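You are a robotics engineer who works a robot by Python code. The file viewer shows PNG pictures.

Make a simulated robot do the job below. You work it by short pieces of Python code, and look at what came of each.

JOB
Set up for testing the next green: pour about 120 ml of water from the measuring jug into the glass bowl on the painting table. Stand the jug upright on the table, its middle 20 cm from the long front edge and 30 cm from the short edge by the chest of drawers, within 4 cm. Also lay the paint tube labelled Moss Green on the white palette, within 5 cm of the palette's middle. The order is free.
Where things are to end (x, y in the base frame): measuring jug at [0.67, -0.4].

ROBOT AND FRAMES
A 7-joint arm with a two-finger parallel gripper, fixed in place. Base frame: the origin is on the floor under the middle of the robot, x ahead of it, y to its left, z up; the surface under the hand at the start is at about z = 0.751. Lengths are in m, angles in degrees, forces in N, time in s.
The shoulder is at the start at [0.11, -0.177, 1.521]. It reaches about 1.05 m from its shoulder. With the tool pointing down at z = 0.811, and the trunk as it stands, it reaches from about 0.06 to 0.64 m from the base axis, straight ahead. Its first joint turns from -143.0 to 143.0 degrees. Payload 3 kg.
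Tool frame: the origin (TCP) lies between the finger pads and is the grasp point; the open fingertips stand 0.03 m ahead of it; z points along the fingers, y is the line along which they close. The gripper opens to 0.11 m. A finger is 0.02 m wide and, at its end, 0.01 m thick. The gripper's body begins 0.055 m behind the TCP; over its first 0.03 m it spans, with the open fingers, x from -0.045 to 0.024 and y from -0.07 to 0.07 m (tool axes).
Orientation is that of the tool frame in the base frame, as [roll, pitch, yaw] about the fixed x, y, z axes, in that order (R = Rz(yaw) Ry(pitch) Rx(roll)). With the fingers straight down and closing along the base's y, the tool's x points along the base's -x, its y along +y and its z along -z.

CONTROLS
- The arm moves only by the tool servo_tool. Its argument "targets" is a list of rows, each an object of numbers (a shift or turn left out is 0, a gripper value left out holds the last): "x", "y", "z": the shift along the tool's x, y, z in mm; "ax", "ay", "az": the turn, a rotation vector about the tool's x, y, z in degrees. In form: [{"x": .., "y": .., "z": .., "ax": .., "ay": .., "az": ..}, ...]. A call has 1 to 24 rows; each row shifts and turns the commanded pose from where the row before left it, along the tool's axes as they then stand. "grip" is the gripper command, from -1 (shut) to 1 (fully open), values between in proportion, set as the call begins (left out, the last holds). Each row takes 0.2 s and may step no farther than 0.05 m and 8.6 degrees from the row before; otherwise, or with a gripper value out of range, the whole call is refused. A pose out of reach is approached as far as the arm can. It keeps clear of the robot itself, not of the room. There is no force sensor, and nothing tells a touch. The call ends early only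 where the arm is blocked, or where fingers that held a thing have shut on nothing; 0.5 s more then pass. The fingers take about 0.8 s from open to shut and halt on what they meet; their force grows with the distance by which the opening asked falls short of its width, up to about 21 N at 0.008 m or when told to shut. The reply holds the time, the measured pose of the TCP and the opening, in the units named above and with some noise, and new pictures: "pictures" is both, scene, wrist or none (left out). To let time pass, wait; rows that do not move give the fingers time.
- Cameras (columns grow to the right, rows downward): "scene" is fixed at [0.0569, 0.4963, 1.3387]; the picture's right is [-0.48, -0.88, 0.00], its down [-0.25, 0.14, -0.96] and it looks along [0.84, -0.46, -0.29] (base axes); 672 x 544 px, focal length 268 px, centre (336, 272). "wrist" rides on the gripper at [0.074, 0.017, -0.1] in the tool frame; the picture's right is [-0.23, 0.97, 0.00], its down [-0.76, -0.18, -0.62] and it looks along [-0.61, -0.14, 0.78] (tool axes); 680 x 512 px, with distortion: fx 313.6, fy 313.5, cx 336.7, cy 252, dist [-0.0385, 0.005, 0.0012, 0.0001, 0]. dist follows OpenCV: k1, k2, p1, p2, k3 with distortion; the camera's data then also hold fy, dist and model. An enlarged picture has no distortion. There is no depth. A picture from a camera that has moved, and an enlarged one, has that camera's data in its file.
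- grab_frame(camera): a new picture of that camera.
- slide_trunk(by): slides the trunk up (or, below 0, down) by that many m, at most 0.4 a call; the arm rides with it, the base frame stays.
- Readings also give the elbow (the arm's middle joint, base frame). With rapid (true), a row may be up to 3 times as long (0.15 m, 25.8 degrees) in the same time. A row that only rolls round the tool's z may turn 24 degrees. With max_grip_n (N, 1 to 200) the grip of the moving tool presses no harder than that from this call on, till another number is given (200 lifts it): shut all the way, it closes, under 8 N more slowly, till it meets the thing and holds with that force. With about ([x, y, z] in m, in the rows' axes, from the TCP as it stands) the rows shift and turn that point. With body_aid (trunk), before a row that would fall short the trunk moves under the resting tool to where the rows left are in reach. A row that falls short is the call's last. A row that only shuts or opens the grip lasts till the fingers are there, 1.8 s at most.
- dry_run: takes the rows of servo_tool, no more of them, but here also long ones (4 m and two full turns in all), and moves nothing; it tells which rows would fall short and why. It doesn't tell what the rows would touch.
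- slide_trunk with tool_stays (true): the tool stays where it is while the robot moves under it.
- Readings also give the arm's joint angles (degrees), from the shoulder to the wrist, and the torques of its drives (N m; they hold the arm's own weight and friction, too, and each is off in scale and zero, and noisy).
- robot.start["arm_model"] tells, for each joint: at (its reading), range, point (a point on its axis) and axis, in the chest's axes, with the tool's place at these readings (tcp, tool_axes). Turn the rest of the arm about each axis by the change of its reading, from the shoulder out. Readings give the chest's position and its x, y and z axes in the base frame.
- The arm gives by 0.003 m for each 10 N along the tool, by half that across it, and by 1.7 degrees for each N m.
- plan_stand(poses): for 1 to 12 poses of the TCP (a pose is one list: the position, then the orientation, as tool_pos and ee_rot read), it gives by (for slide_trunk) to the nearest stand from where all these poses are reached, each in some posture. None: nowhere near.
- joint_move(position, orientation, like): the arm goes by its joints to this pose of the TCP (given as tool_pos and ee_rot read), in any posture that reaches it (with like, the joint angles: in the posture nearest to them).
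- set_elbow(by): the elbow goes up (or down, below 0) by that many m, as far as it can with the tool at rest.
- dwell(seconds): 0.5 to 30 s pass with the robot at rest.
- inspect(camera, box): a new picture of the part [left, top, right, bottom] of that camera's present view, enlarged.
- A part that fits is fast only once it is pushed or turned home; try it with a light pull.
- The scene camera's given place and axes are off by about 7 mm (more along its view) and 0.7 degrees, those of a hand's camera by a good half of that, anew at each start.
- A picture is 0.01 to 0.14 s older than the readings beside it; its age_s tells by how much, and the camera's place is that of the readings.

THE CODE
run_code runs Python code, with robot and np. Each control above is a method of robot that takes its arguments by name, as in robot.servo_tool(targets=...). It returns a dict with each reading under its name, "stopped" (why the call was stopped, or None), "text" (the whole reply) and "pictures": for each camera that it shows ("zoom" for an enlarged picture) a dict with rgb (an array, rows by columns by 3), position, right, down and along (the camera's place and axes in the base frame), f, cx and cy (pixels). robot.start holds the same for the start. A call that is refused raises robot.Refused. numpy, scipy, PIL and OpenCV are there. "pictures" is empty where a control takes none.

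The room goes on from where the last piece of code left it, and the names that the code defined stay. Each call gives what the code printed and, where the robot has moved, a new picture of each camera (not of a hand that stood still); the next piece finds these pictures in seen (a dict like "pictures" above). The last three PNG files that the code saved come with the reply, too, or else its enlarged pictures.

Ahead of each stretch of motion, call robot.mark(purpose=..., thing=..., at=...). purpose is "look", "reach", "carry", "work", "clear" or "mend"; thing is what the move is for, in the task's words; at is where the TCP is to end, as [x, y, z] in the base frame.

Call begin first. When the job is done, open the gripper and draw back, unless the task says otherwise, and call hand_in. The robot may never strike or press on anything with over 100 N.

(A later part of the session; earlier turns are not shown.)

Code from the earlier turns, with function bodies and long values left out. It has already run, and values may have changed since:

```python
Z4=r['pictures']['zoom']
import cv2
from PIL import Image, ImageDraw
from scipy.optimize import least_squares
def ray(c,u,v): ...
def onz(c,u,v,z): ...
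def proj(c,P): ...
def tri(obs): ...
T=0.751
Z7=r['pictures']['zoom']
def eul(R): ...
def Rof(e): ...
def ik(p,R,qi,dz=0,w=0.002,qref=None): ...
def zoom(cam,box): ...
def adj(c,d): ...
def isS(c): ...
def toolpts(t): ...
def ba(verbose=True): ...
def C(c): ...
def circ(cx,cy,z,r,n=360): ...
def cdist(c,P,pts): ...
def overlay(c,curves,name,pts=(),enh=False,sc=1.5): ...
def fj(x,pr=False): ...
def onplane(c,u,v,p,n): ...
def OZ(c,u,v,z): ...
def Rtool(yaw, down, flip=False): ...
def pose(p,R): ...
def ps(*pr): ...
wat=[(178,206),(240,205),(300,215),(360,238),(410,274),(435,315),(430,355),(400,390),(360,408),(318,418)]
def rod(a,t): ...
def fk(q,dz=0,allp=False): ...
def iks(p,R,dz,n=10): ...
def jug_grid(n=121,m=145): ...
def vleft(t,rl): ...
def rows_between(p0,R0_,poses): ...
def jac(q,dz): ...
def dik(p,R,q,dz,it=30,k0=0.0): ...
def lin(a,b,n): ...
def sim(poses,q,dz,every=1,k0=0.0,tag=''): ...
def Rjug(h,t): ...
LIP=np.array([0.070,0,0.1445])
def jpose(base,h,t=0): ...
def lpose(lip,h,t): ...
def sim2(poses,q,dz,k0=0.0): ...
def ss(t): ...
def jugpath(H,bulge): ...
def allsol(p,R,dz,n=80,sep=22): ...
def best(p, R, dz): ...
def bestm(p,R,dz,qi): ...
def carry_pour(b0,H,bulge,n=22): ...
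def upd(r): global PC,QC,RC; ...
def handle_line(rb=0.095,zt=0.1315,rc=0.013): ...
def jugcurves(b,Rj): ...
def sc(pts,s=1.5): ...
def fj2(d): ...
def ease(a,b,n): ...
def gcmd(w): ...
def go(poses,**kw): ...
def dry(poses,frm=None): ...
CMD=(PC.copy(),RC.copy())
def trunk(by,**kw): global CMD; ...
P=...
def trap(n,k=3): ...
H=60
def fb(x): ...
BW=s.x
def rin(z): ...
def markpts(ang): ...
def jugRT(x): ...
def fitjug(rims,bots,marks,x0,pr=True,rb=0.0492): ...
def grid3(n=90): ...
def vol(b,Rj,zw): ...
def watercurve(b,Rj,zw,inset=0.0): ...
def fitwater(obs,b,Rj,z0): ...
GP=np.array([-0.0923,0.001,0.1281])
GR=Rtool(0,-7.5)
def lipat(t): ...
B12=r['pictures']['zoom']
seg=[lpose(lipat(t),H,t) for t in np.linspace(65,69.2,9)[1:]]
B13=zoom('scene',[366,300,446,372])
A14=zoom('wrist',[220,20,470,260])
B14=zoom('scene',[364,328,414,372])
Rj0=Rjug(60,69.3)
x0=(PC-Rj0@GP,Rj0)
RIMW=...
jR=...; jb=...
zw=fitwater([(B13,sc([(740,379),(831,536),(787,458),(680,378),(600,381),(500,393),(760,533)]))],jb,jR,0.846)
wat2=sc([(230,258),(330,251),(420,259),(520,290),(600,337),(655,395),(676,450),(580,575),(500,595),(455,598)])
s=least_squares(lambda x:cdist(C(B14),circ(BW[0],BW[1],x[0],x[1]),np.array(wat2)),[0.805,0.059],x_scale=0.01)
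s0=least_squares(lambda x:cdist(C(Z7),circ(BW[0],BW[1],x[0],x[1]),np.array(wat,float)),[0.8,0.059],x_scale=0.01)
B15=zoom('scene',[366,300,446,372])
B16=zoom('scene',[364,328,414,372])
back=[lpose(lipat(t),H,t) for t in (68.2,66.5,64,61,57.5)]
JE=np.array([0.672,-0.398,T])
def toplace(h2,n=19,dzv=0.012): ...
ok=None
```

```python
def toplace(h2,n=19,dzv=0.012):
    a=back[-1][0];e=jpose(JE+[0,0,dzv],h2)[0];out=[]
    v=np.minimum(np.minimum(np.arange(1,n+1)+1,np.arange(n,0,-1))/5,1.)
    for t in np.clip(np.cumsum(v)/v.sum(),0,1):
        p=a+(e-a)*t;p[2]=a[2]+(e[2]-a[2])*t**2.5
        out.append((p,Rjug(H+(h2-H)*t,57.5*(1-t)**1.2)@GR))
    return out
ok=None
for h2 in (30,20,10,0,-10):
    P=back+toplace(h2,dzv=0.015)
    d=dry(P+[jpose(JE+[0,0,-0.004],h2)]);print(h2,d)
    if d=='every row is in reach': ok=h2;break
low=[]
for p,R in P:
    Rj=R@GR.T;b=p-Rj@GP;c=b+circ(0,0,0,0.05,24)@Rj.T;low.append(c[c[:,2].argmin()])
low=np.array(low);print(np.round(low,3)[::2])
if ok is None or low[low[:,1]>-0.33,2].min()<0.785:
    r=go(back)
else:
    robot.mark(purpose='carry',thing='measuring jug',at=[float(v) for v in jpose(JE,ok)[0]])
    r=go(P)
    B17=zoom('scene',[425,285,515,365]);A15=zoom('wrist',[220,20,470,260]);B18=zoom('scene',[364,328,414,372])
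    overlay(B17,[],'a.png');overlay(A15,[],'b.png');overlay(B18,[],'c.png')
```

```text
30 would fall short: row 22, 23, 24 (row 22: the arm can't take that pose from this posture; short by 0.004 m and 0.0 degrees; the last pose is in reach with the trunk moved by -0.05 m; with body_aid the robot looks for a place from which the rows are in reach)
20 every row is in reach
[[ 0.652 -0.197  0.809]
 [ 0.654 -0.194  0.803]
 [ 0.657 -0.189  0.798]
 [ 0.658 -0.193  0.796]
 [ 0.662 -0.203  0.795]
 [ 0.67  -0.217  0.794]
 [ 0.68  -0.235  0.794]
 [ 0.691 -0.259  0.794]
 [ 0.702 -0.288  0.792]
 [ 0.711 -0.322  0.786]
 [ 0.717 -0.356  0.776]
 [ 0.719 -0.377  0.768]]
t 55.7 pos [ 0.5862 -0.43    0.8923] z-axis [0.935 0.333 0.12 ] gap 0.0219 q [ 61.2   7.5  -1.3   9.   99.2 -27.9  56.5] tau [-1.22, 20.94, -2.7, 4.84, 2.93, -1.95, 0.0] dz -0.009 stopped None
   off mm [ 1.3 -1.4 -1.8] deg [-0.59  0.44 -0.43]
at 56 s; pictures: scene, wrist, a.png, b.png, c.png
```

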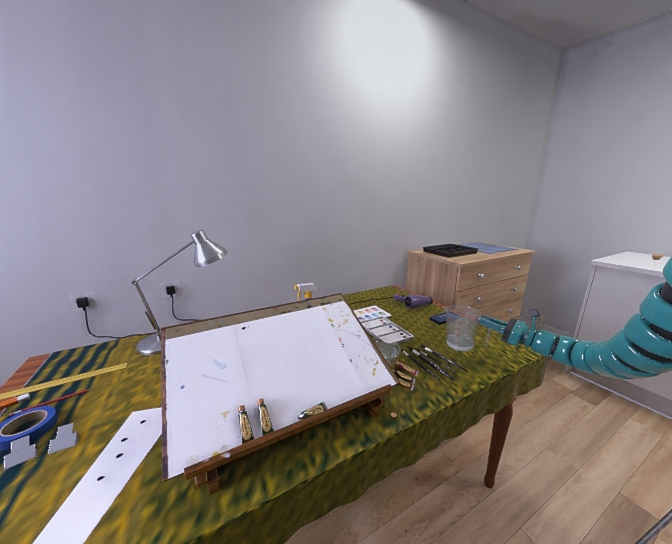

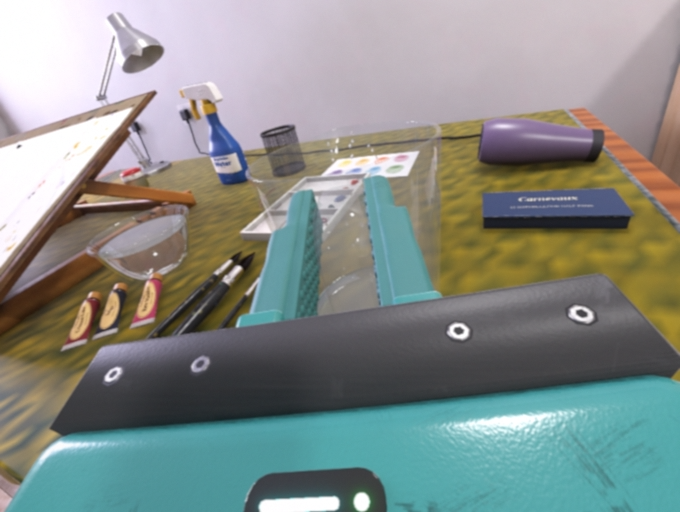

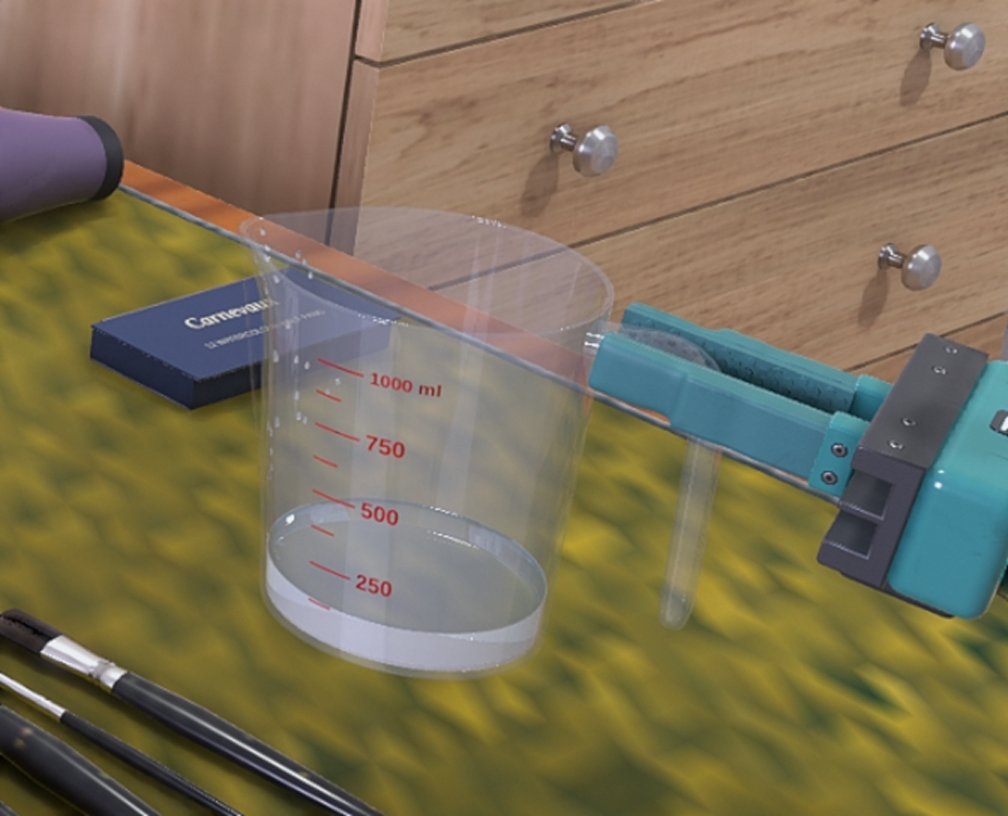

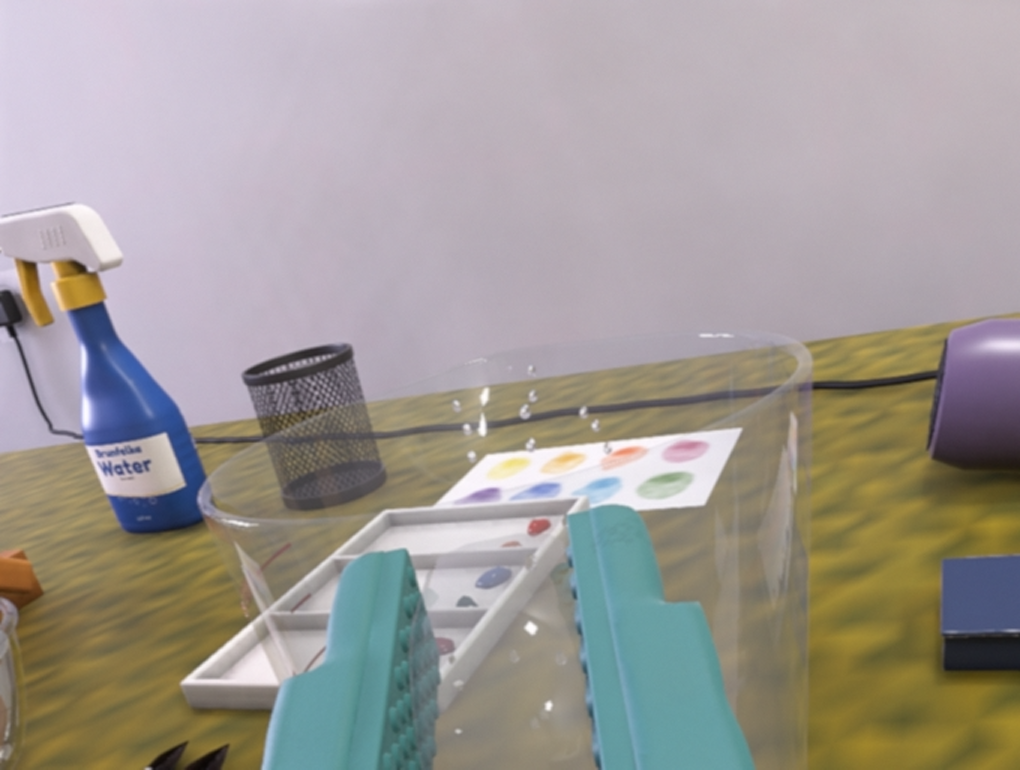

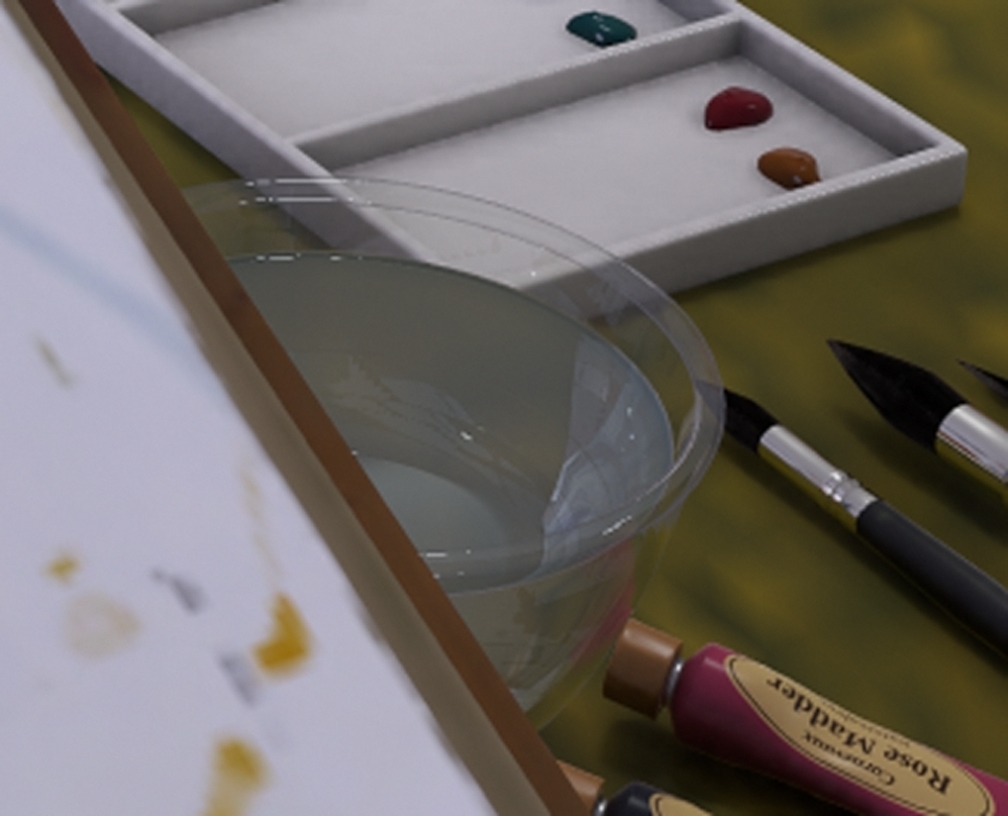

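```python
WC=seen['wrist']
Rj0=Rjug(20,1);x0=(PC-Rj0@GP,Rj0)
jb,jR=fitjug([(A15,sc([(199,497),(212,472),(260,440),(680,332),(720,330),(770,333),(803,345),(811,365),(780,396),(720,426),(620,463),(400,514),(300,522),(230,516)])),(B17,sc([(400,207),(470,215),(540,235),(592,265),(612,296),(595,322),(540,335),(470,334),(400,322)]))],
 [(B17,sc([(266,600),(300,638),(360,667),(440,679),(500,673),(533,650)]))],[(B17,sc([(318,360),(317,391),(315,423),(314,457),(313,490),(312,526),(310,562),(309,599)]))],x0)
print('tool in jug',jR.T@(PC-jb),eul(jR.T@RC@Rtool(0,0).T))
zw=fitwater([(B17,sc([(268,545),(285,516),(330,502),(400,501),(470,520),(525,550),(546,590),(525,620),(470,633),(400,630),(330,606),(285,574)]))],jb,jR,jb[2]+0.016)
wat3=sc([(230,258),(330,253),(420,262),(520,292),(600,338),(655,398),(674,450),(580,567),(500,591),(455,595)])
s=least_squares(lambda x:cdist(C(B18),circ(BW[0],BW[1],x[0],x[1]),np.array(wat3)),[0.805,0.059],x_scale=0.01);print(s.x,np.round(s.fun,1))
print('bowl gain',np.pi*((s.x[1]+s0.x[1])/2)**2*(s.x[0]-s0.x[0])*1e6)
overlay(B17,jugcurves(jb,jR)[1:]+[watercurve(jb,jR,zw)[::4]],'a.png')
```

```text
base [ 0.6704 -0.4048  0.7616] tilt 1.25 head 25.5 y-axis [-0.3105  0.9506 -0.0028] lip [ 0.7398 -0.3817  0.9046] extra [-0.0004 -0.0038] 
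 [ 2.6  1.7  1.   0.1  0.7  1.6  3.1  4.6  2.  -0.1 -0.7 -0.4 -0.8 -0.6 -1.1 -0.7 -1.2 -3.1 -2.6  2.3  2.8  2.6  2.2  0.6  1.7  2.3  1.3  0.8 -0.6
  1.4 -1.7  0.9 -1.1  1.  -0.6  0.4 -0.8 -0.2  0.3 -0.8  0.2 -0.9  0.9 -1.6  1.8 -0.  -3.8]
tool in jug [-0.0907  0.0018  0.1287] [-0.2808 -8.1339  1.5216]
water z [0.7811] vol 121.52125511302778 [ 1.7 -0.6 -0.4  2.6  3.4  4.6  1.8  0.3  1.   3.6  3.3  2.2]
[0.8063 0.0598] [-3.8 -2.7 -0.6  0.5  0.9  1.5  3.9  0.3 -1.2 -3.1]
bowl gain 105.27923864658939
at 56 s; pictures: a.png
```

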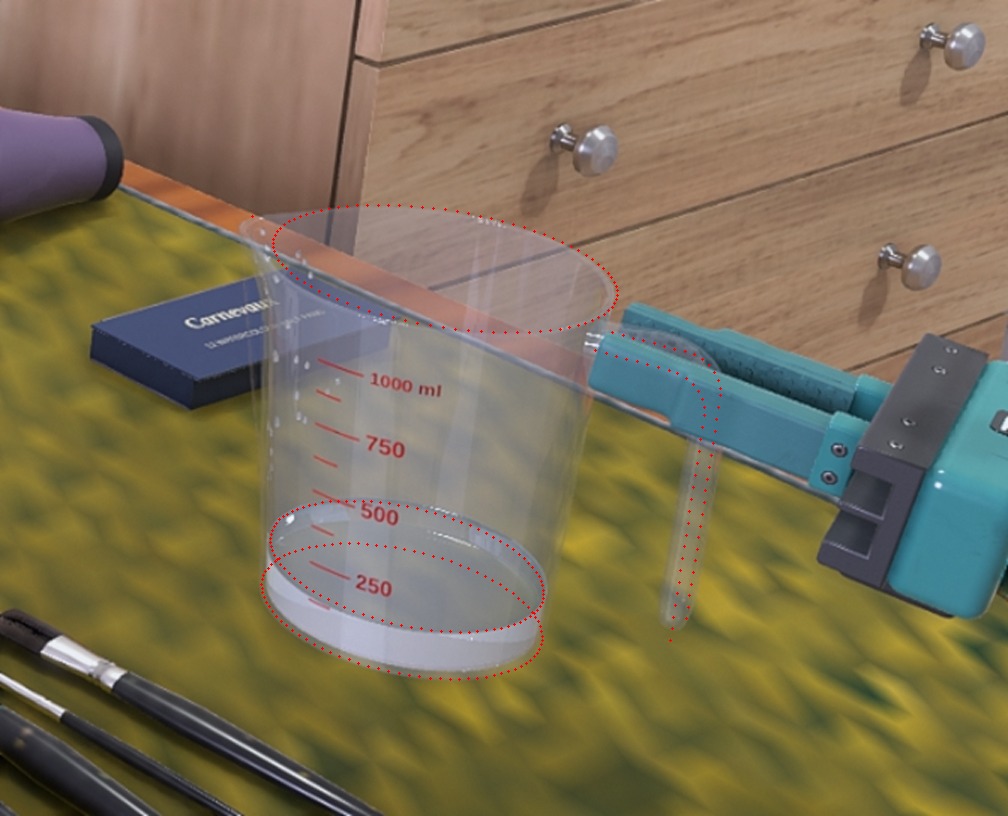

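```python
def zavg(cam,box,n=4):
    L=[zoom(cam,box) for _ in range(n)];c=dict(L[0]);c['rgb']=np.mean([l['rgb'] for l in L],0).astype(np.uint8)
    for k in ('position','right','down','along'):c[k]=np.mean([l[k] for l in L],0)
    return c
B19=zavg('scene',[443,325,479,354]);A16=zavg('wrist',[78,195,198,290])
overlay(B19,[],'a.png');overlay(A16,[],'b.png')
a=np.array(Z7['rgb'])[170:440,150:500];b=np.array(B18['rgb'])[140:410,150:500];c=np.array(Z4['rgb'])[240:510,130:480]
Image.fromarray(cv2.resize(np.vstack([np.hstack([a,b]),np.hstack([c,c*0])]),None,fx=2,fy=2,interpolation=cv2.INTER_CUBIC)).save('c.png')
```

```text
at 56 s; pictures: a.png, b.png, c.png
```

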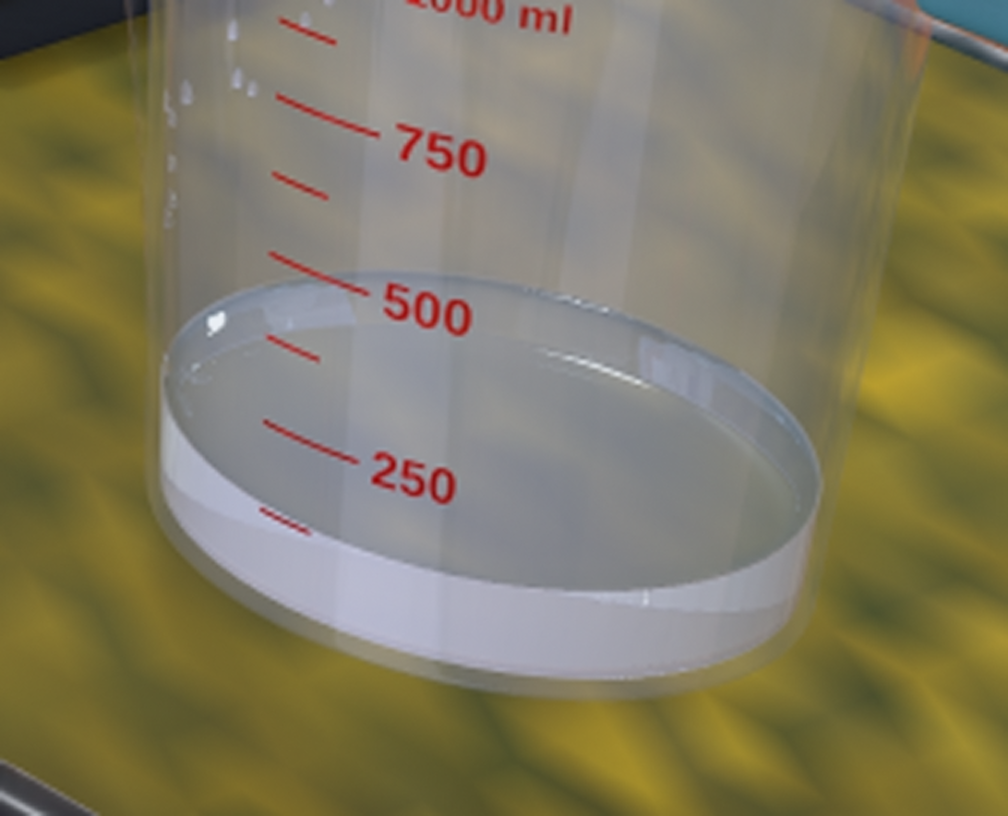

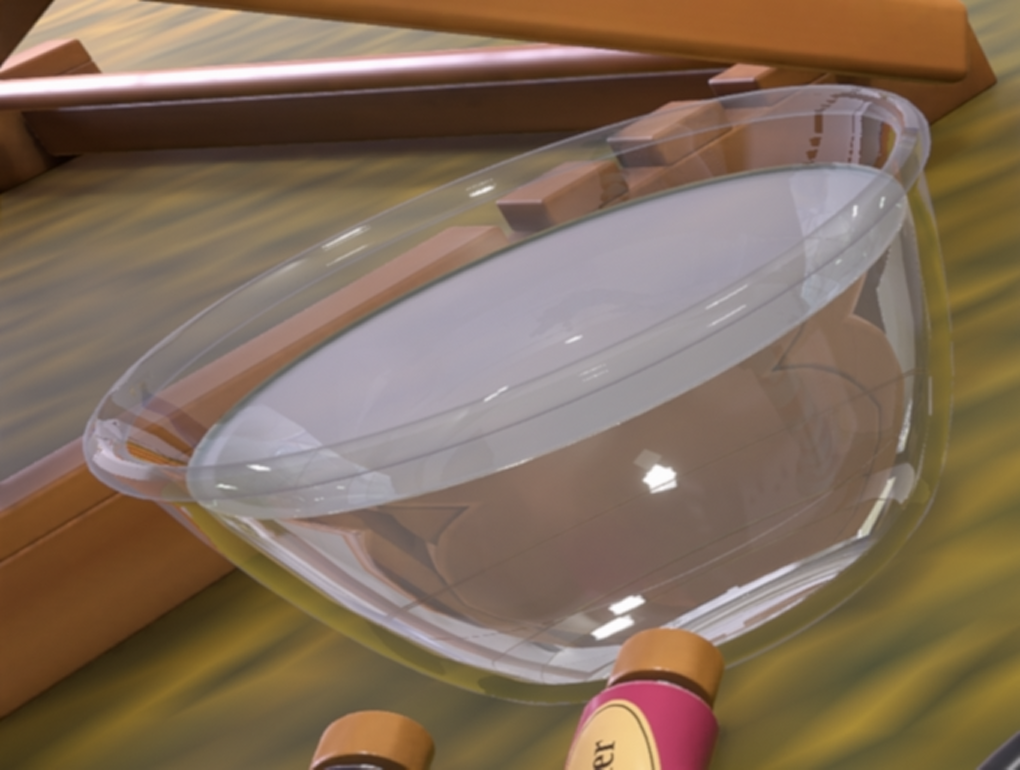

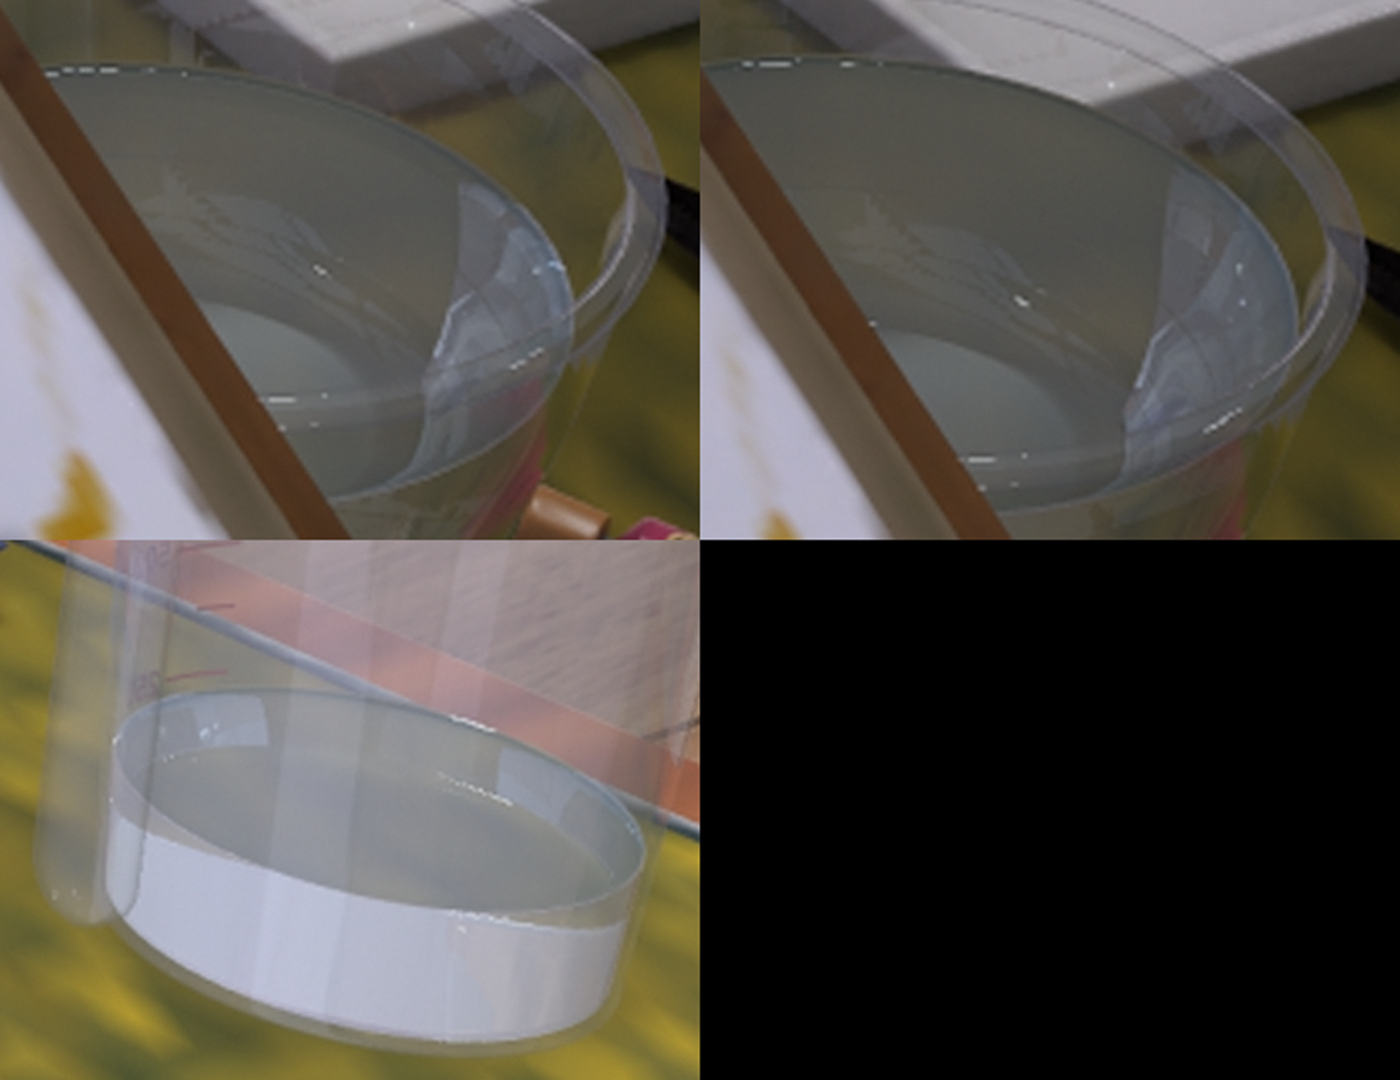

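```python
fw=P[-2::-1][:19]   # same way back, ends at the 57.5 degree pose over the bowl
tip=[lpose(lipat(t),H,t) for t in (61,64,66.3,67.8,68.6)]
print(np.round(fw[-1][0]-back[-1][0],4),dry(fw+tip+[lpose(lipat(72),H,72)]))
robot.mark(purpose='mend',thing='top up the water in the glass bowl from the measuring jug',at=[float(v) for v in tip[-1][0]])
r=go(fw+tip)
B20=zoom('scene',[366,300,446,372]);A17=zoom('wrist',[220,20,470,260])
overlay(B20,[],'a.png');overlay(A17,[],'b.png')
```

```text
[0. 0. 0.] every row is in reach
t 60.9 pos [ 0.6871 -0.1385  0.9855] z-axis [ 0.249  0.414 -0.875] gap 0.0219 q [ -0.7  10.8  12.3  23.2  50.4 -35.6 133.5] tau [-0.88, 25.85, 1.75, 5.62, 1.13, 1.0, 0.02] dz -0.009 stopped None
   off mm [ 2.2 -0.2 -3.3] deg [-0.18 -0.3  -0.39]
at 61 s; pictures: scene, wrist, a.png, b.png
```

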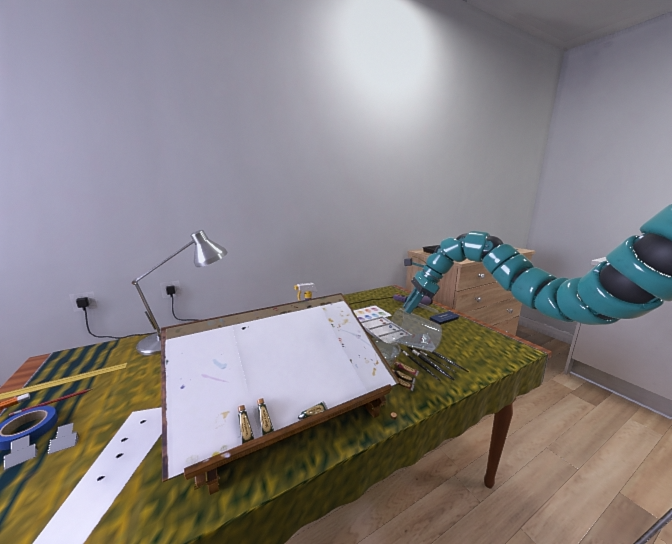

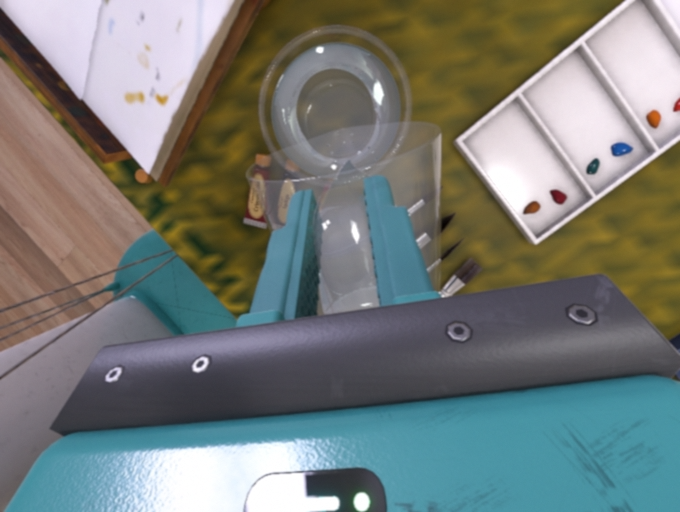

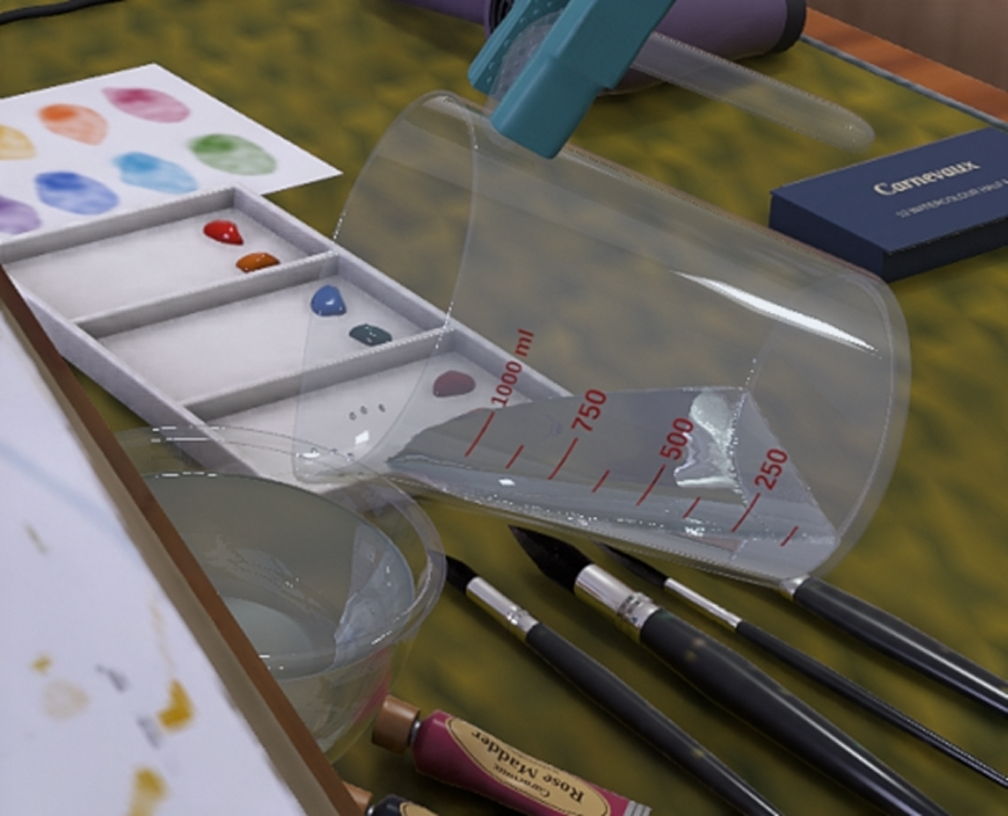

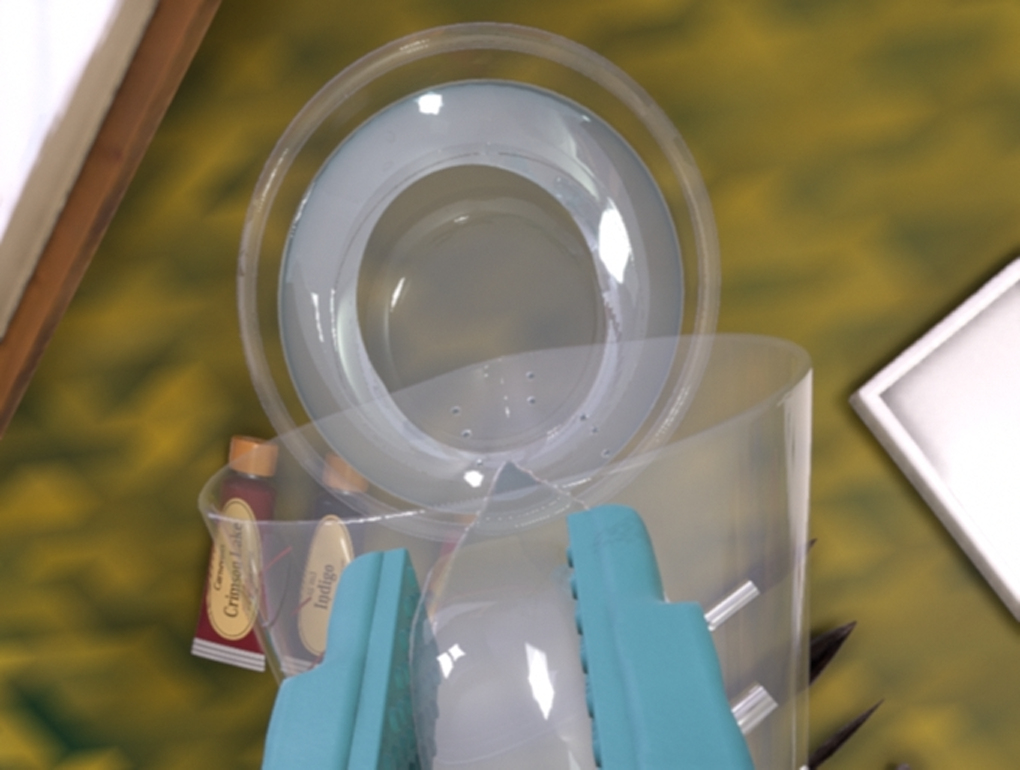

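```python
seg=[lpose(lipat(t),H,t) for t in (68.95,69.3,69.6)]
r=go(seg+[seg[-1]]*10)
B21=zoom('scene',[366,300,446,372]);A18=zoom('wrist',[220,20,470,260]);B22=zoom('scene',[364,328,414,372])
overlay(B21,[],'a.png');overlay(A18,[],'b.png');overlay(B22,[],'c.png')
```

```text
t 67.3 pos [ 0.6877 -0.135   0.9867] z-axis [ 0.238  0.404 -0.883] gap 0.0219 q [ -1.5  11.1  12.4  23.1  49.7 -35.8 133.9] tau [-0.37, 26.42, 1.76, 5.15, 1.22, 0.88, 0.01] dz -0.009 stopped None
   off mm [ 1.5  1.1 -2.9] deg [ 0.04 -0.13 -0.35]
at 68 s; pictures: scene, wrist, a.png, b.png, c.png
```

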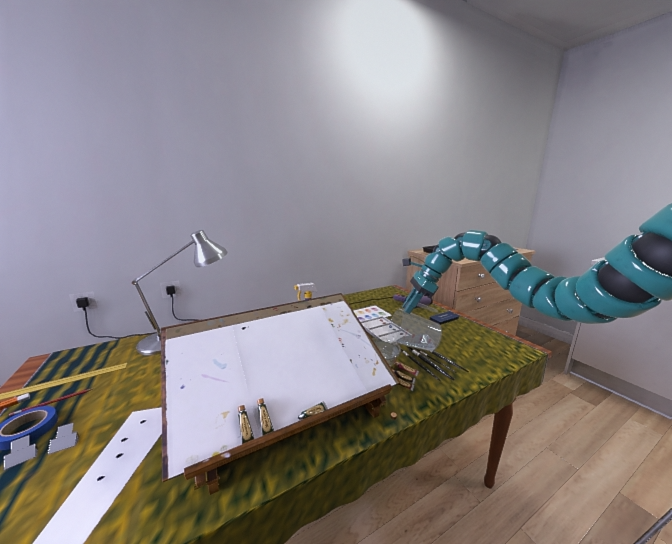

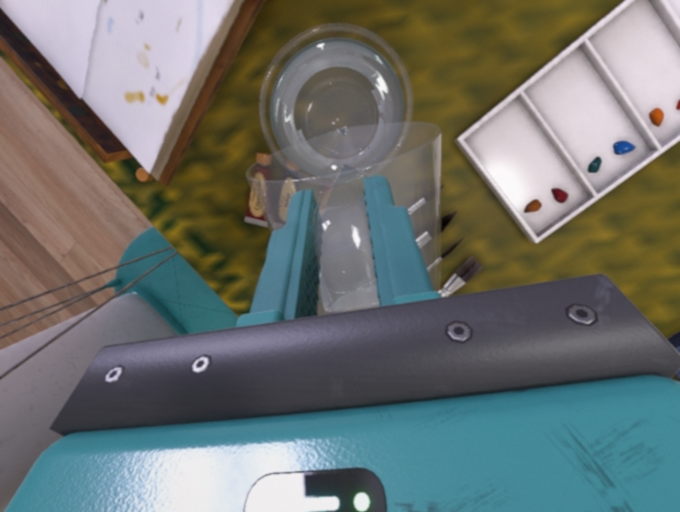

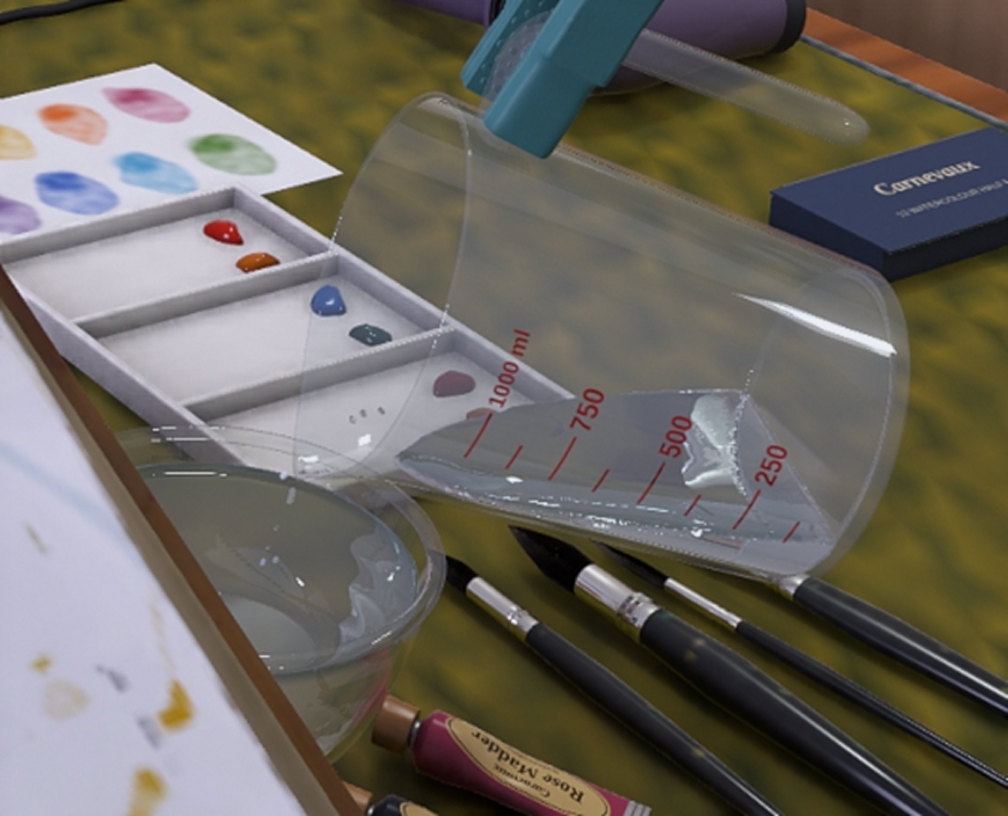

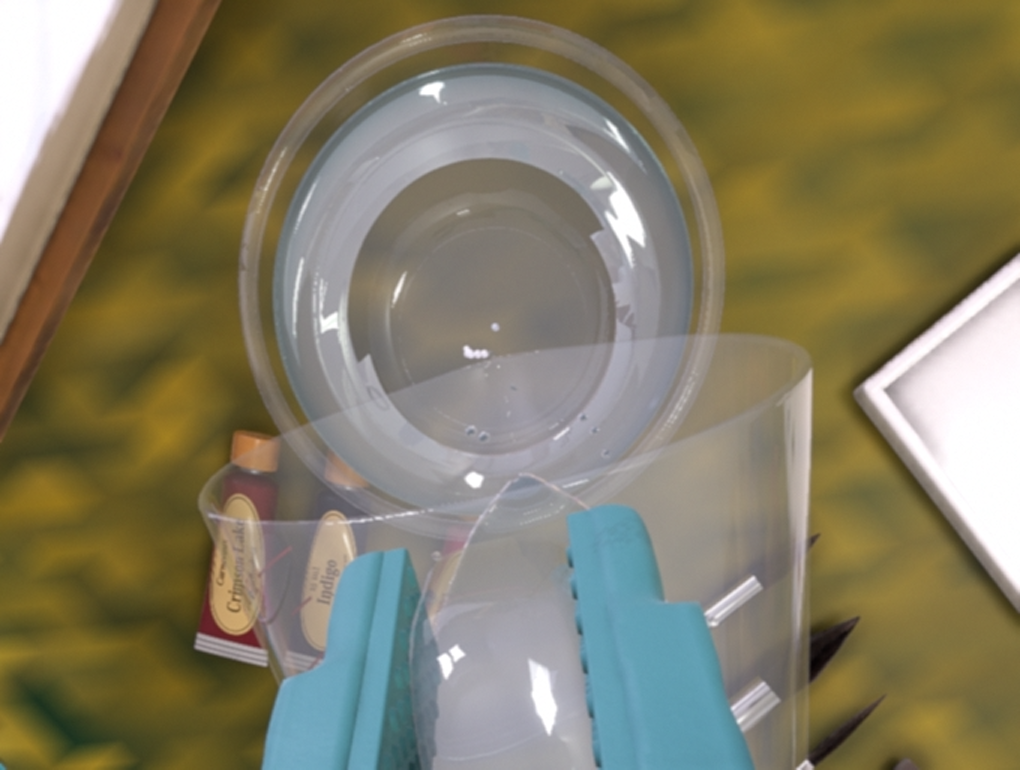

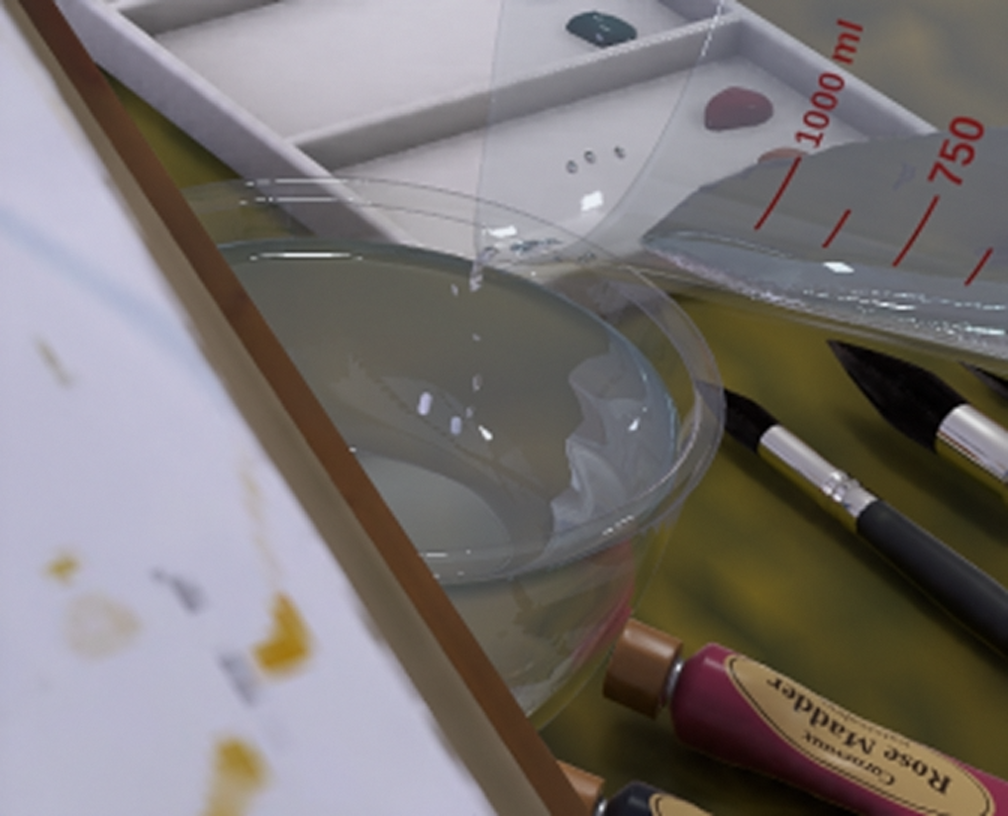

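```python
B23=zoom('scene',[364,328,414,372])
def prof(c,u0,u1,v0,v1): return np.array(c['rgb'])[v0:v1,u0:u1].astype(float).mean((1,2))
for c in (B14,B16,B22,B23):
    a=prof(c,185,215,160,190);b=np.diff(prof(c,310,322,385,405));print(160+a.argmax(),385+b.argmin())
GR=Rtool(0,-9.3);GP=np.array([-0.091,0.001,0.1285])
tc=69.6+1.8;lipc=CMD[0]+Rjug(H,tc)@(LIP-GP)
back=[lpose(lipc+lipat(t-1)-lipat(tc-1),H,t) for t in (70.4,68.5,66,63,59.5)]
def toplace(h2,n=19,dzv=0.012):
    a=back[-1][0];e=jpose(JE+[0,0,dzv],h2)[0];out=[]
    v=np.minimum(np.minimum(np.arange(1,n+1)+1,np.arange(n,0,-1))/5,1.)
    for t in np.clip(np.cumsum(v)/v.sum(),0,1):
        p=a+(e-a)*t;p[2]=a[2]+(e[2]-a[2])*t**2.8
        out.append((p,Rjug(H+(h2-H)*t,59.5*(1-t)**1.2)@GR))
    return out
JE=np.array([0.673,-0.396,T])
P=back+toplace(18,dzv=0.011)
d=dry(P+[jpose(JE+[0,0,-0.002],18)]);print(d)
robot.mark(purpose='carry',thing='measuring jug',at=[float(v) for v in jpose(JE,18)[0]])
if d=='every row is in reach':
    r=go(P)
    B24=zoom('scene',[425,285,515,365]);A19=zoom('wrist',[220,20,470,260]);B25=zoom('scene',[364,328,414,372])
    Rj0=RC@GR.T
    overlay(B24,jugcurves(PC-Rj0@GP,Rj0)[1:],'a.png');overlay(A19,jugcurves(PC-Rj0@GP,Rj0)[2:3],'b.png');overlay(B25,[],'c.png')
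else: go(back)
```

```text
178 395
174 390
170 387
167 385
every row is in reach
t 76.6 pos [ 0.5872 -0.4234  0.8887] z-axis [0.942 0.299 0.155] gap 0.0219 q [ 61.8   7.2  -2.    8.4 101.2 -27.7  53. ] tau [-0.68, 19.75, -2.77, 5.51, 2.82, -1.98, -0.04] dz -0.011 stopped None
   off mm [ 1.1 -0.2 -1.8] deg [-0.46  0.28 -0.43]
at 77 s; pictures: scene, wrist, a.png, b.png, c.png
```

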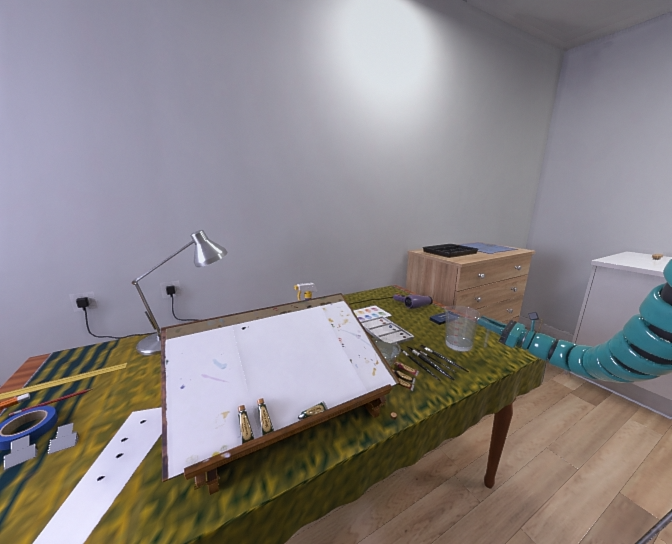

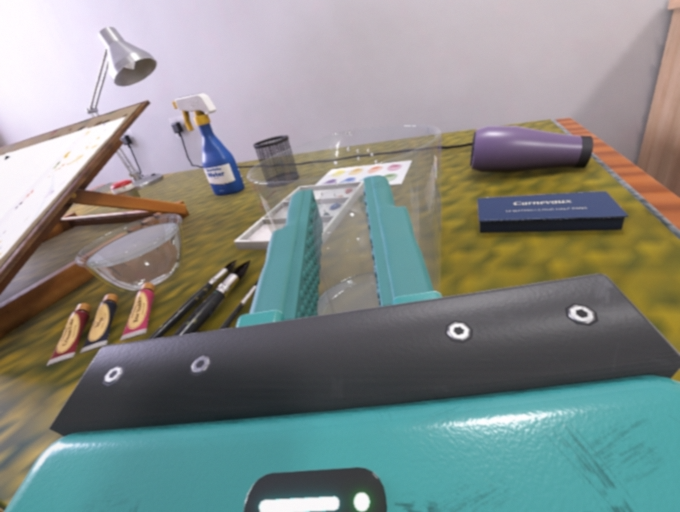

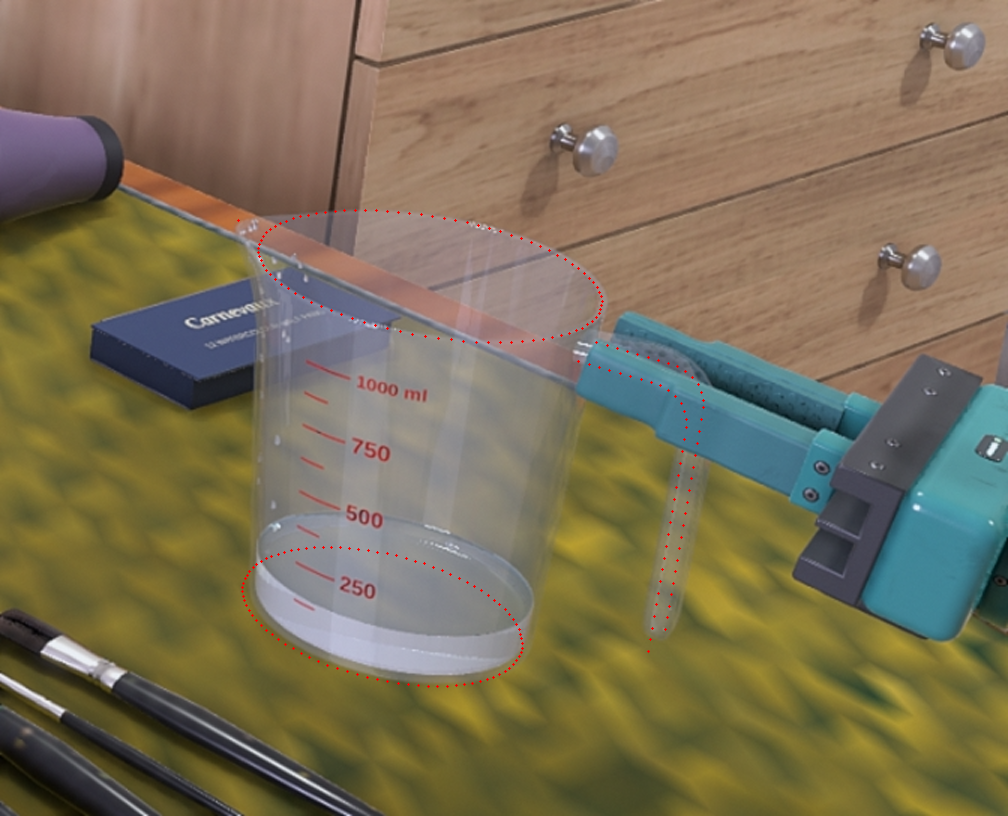

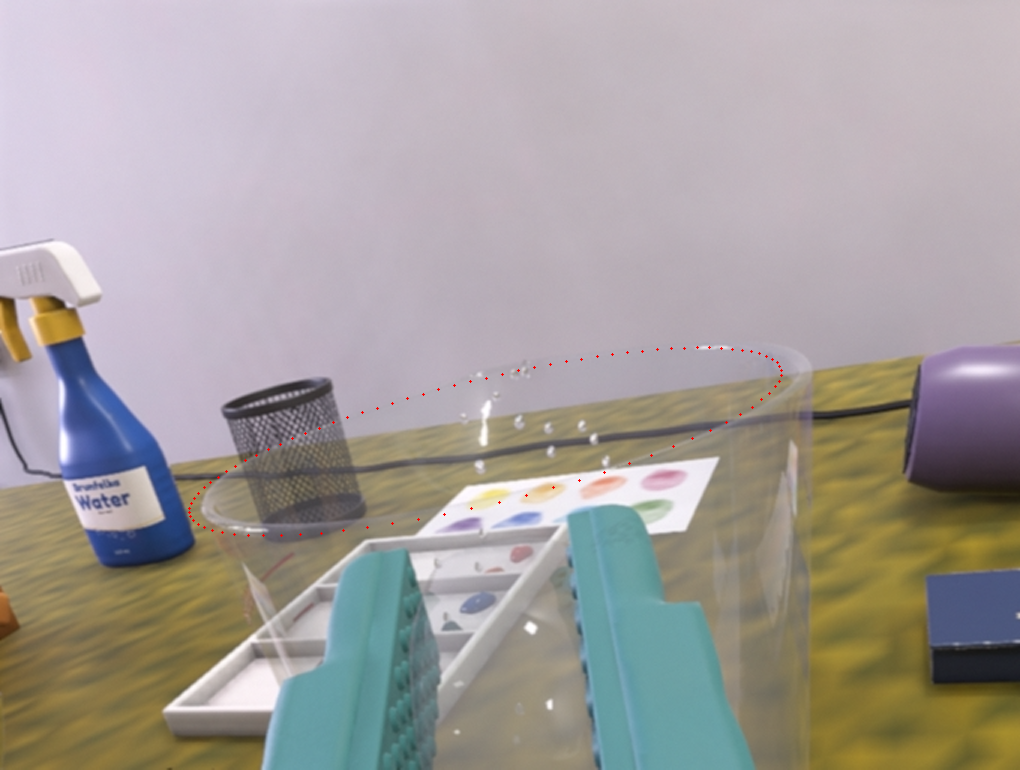

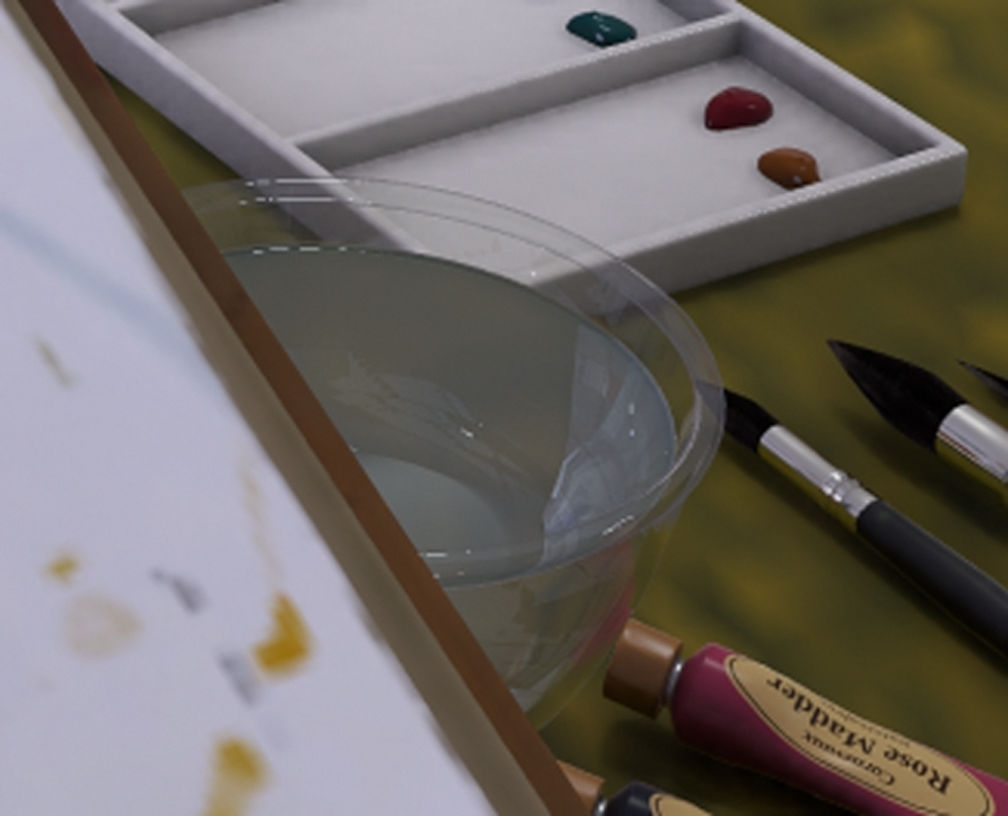

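```python
A20=zoom('wrist',[0,80,170,330])
r=go(ease(CMD,(CMD[0]+[0,0,-0.0095],CMD[1]),4))
robot.mark(purpose='clear',thing='measuring jug',at=[0.53,-0.44,0.93])
r=go([CMD],grip=gcmd(0.05))
B26=zoom('scene',[425,285,515,365]);B27=zavg('scene',[232,392,292,446])
overlay(B26,jugcurves(np.array([0.67,-0.4,T]),Rjug(18,0))[1:],'a.png');overlay(A20,[],'b.png');overlay(B27,[],'c.png')
```

```text
t 77.7 pos [ 0.5863 -0.4243  0.8793] z-axis [0.94  0.299 0.165] gap 0.0219 q [ 62.4   8.1  -2.2   6.6 101.7 -28.2  48.6] tau [-0.59, 18.43, -2.03, 4.83, 2.31, -1.3, -0.09] dz -0.011 stopped None
   off mm [ 0.2 -1.1 -1.7] deg [-0.14 -0.25 -0.42]
t 78.5 pos [ 0.5871 -0.4224  0.8805] z-axis [0.941 0.297 0.163] gap 0.0501 q [ 62.4   8.1  -2.2   6.7 101.7 -28.2  48.8] tau [-0.62, 15.0, -1.3, 2.89, 1.87, -0.67, -0.06] dz -0.011 stopped None
   off mm [ 1.   0.8 -0.5] deg [-0.06 -0.12 -0.51]
at 79 s; pictures: scene, wrist, a.png, b.png, c.png
```

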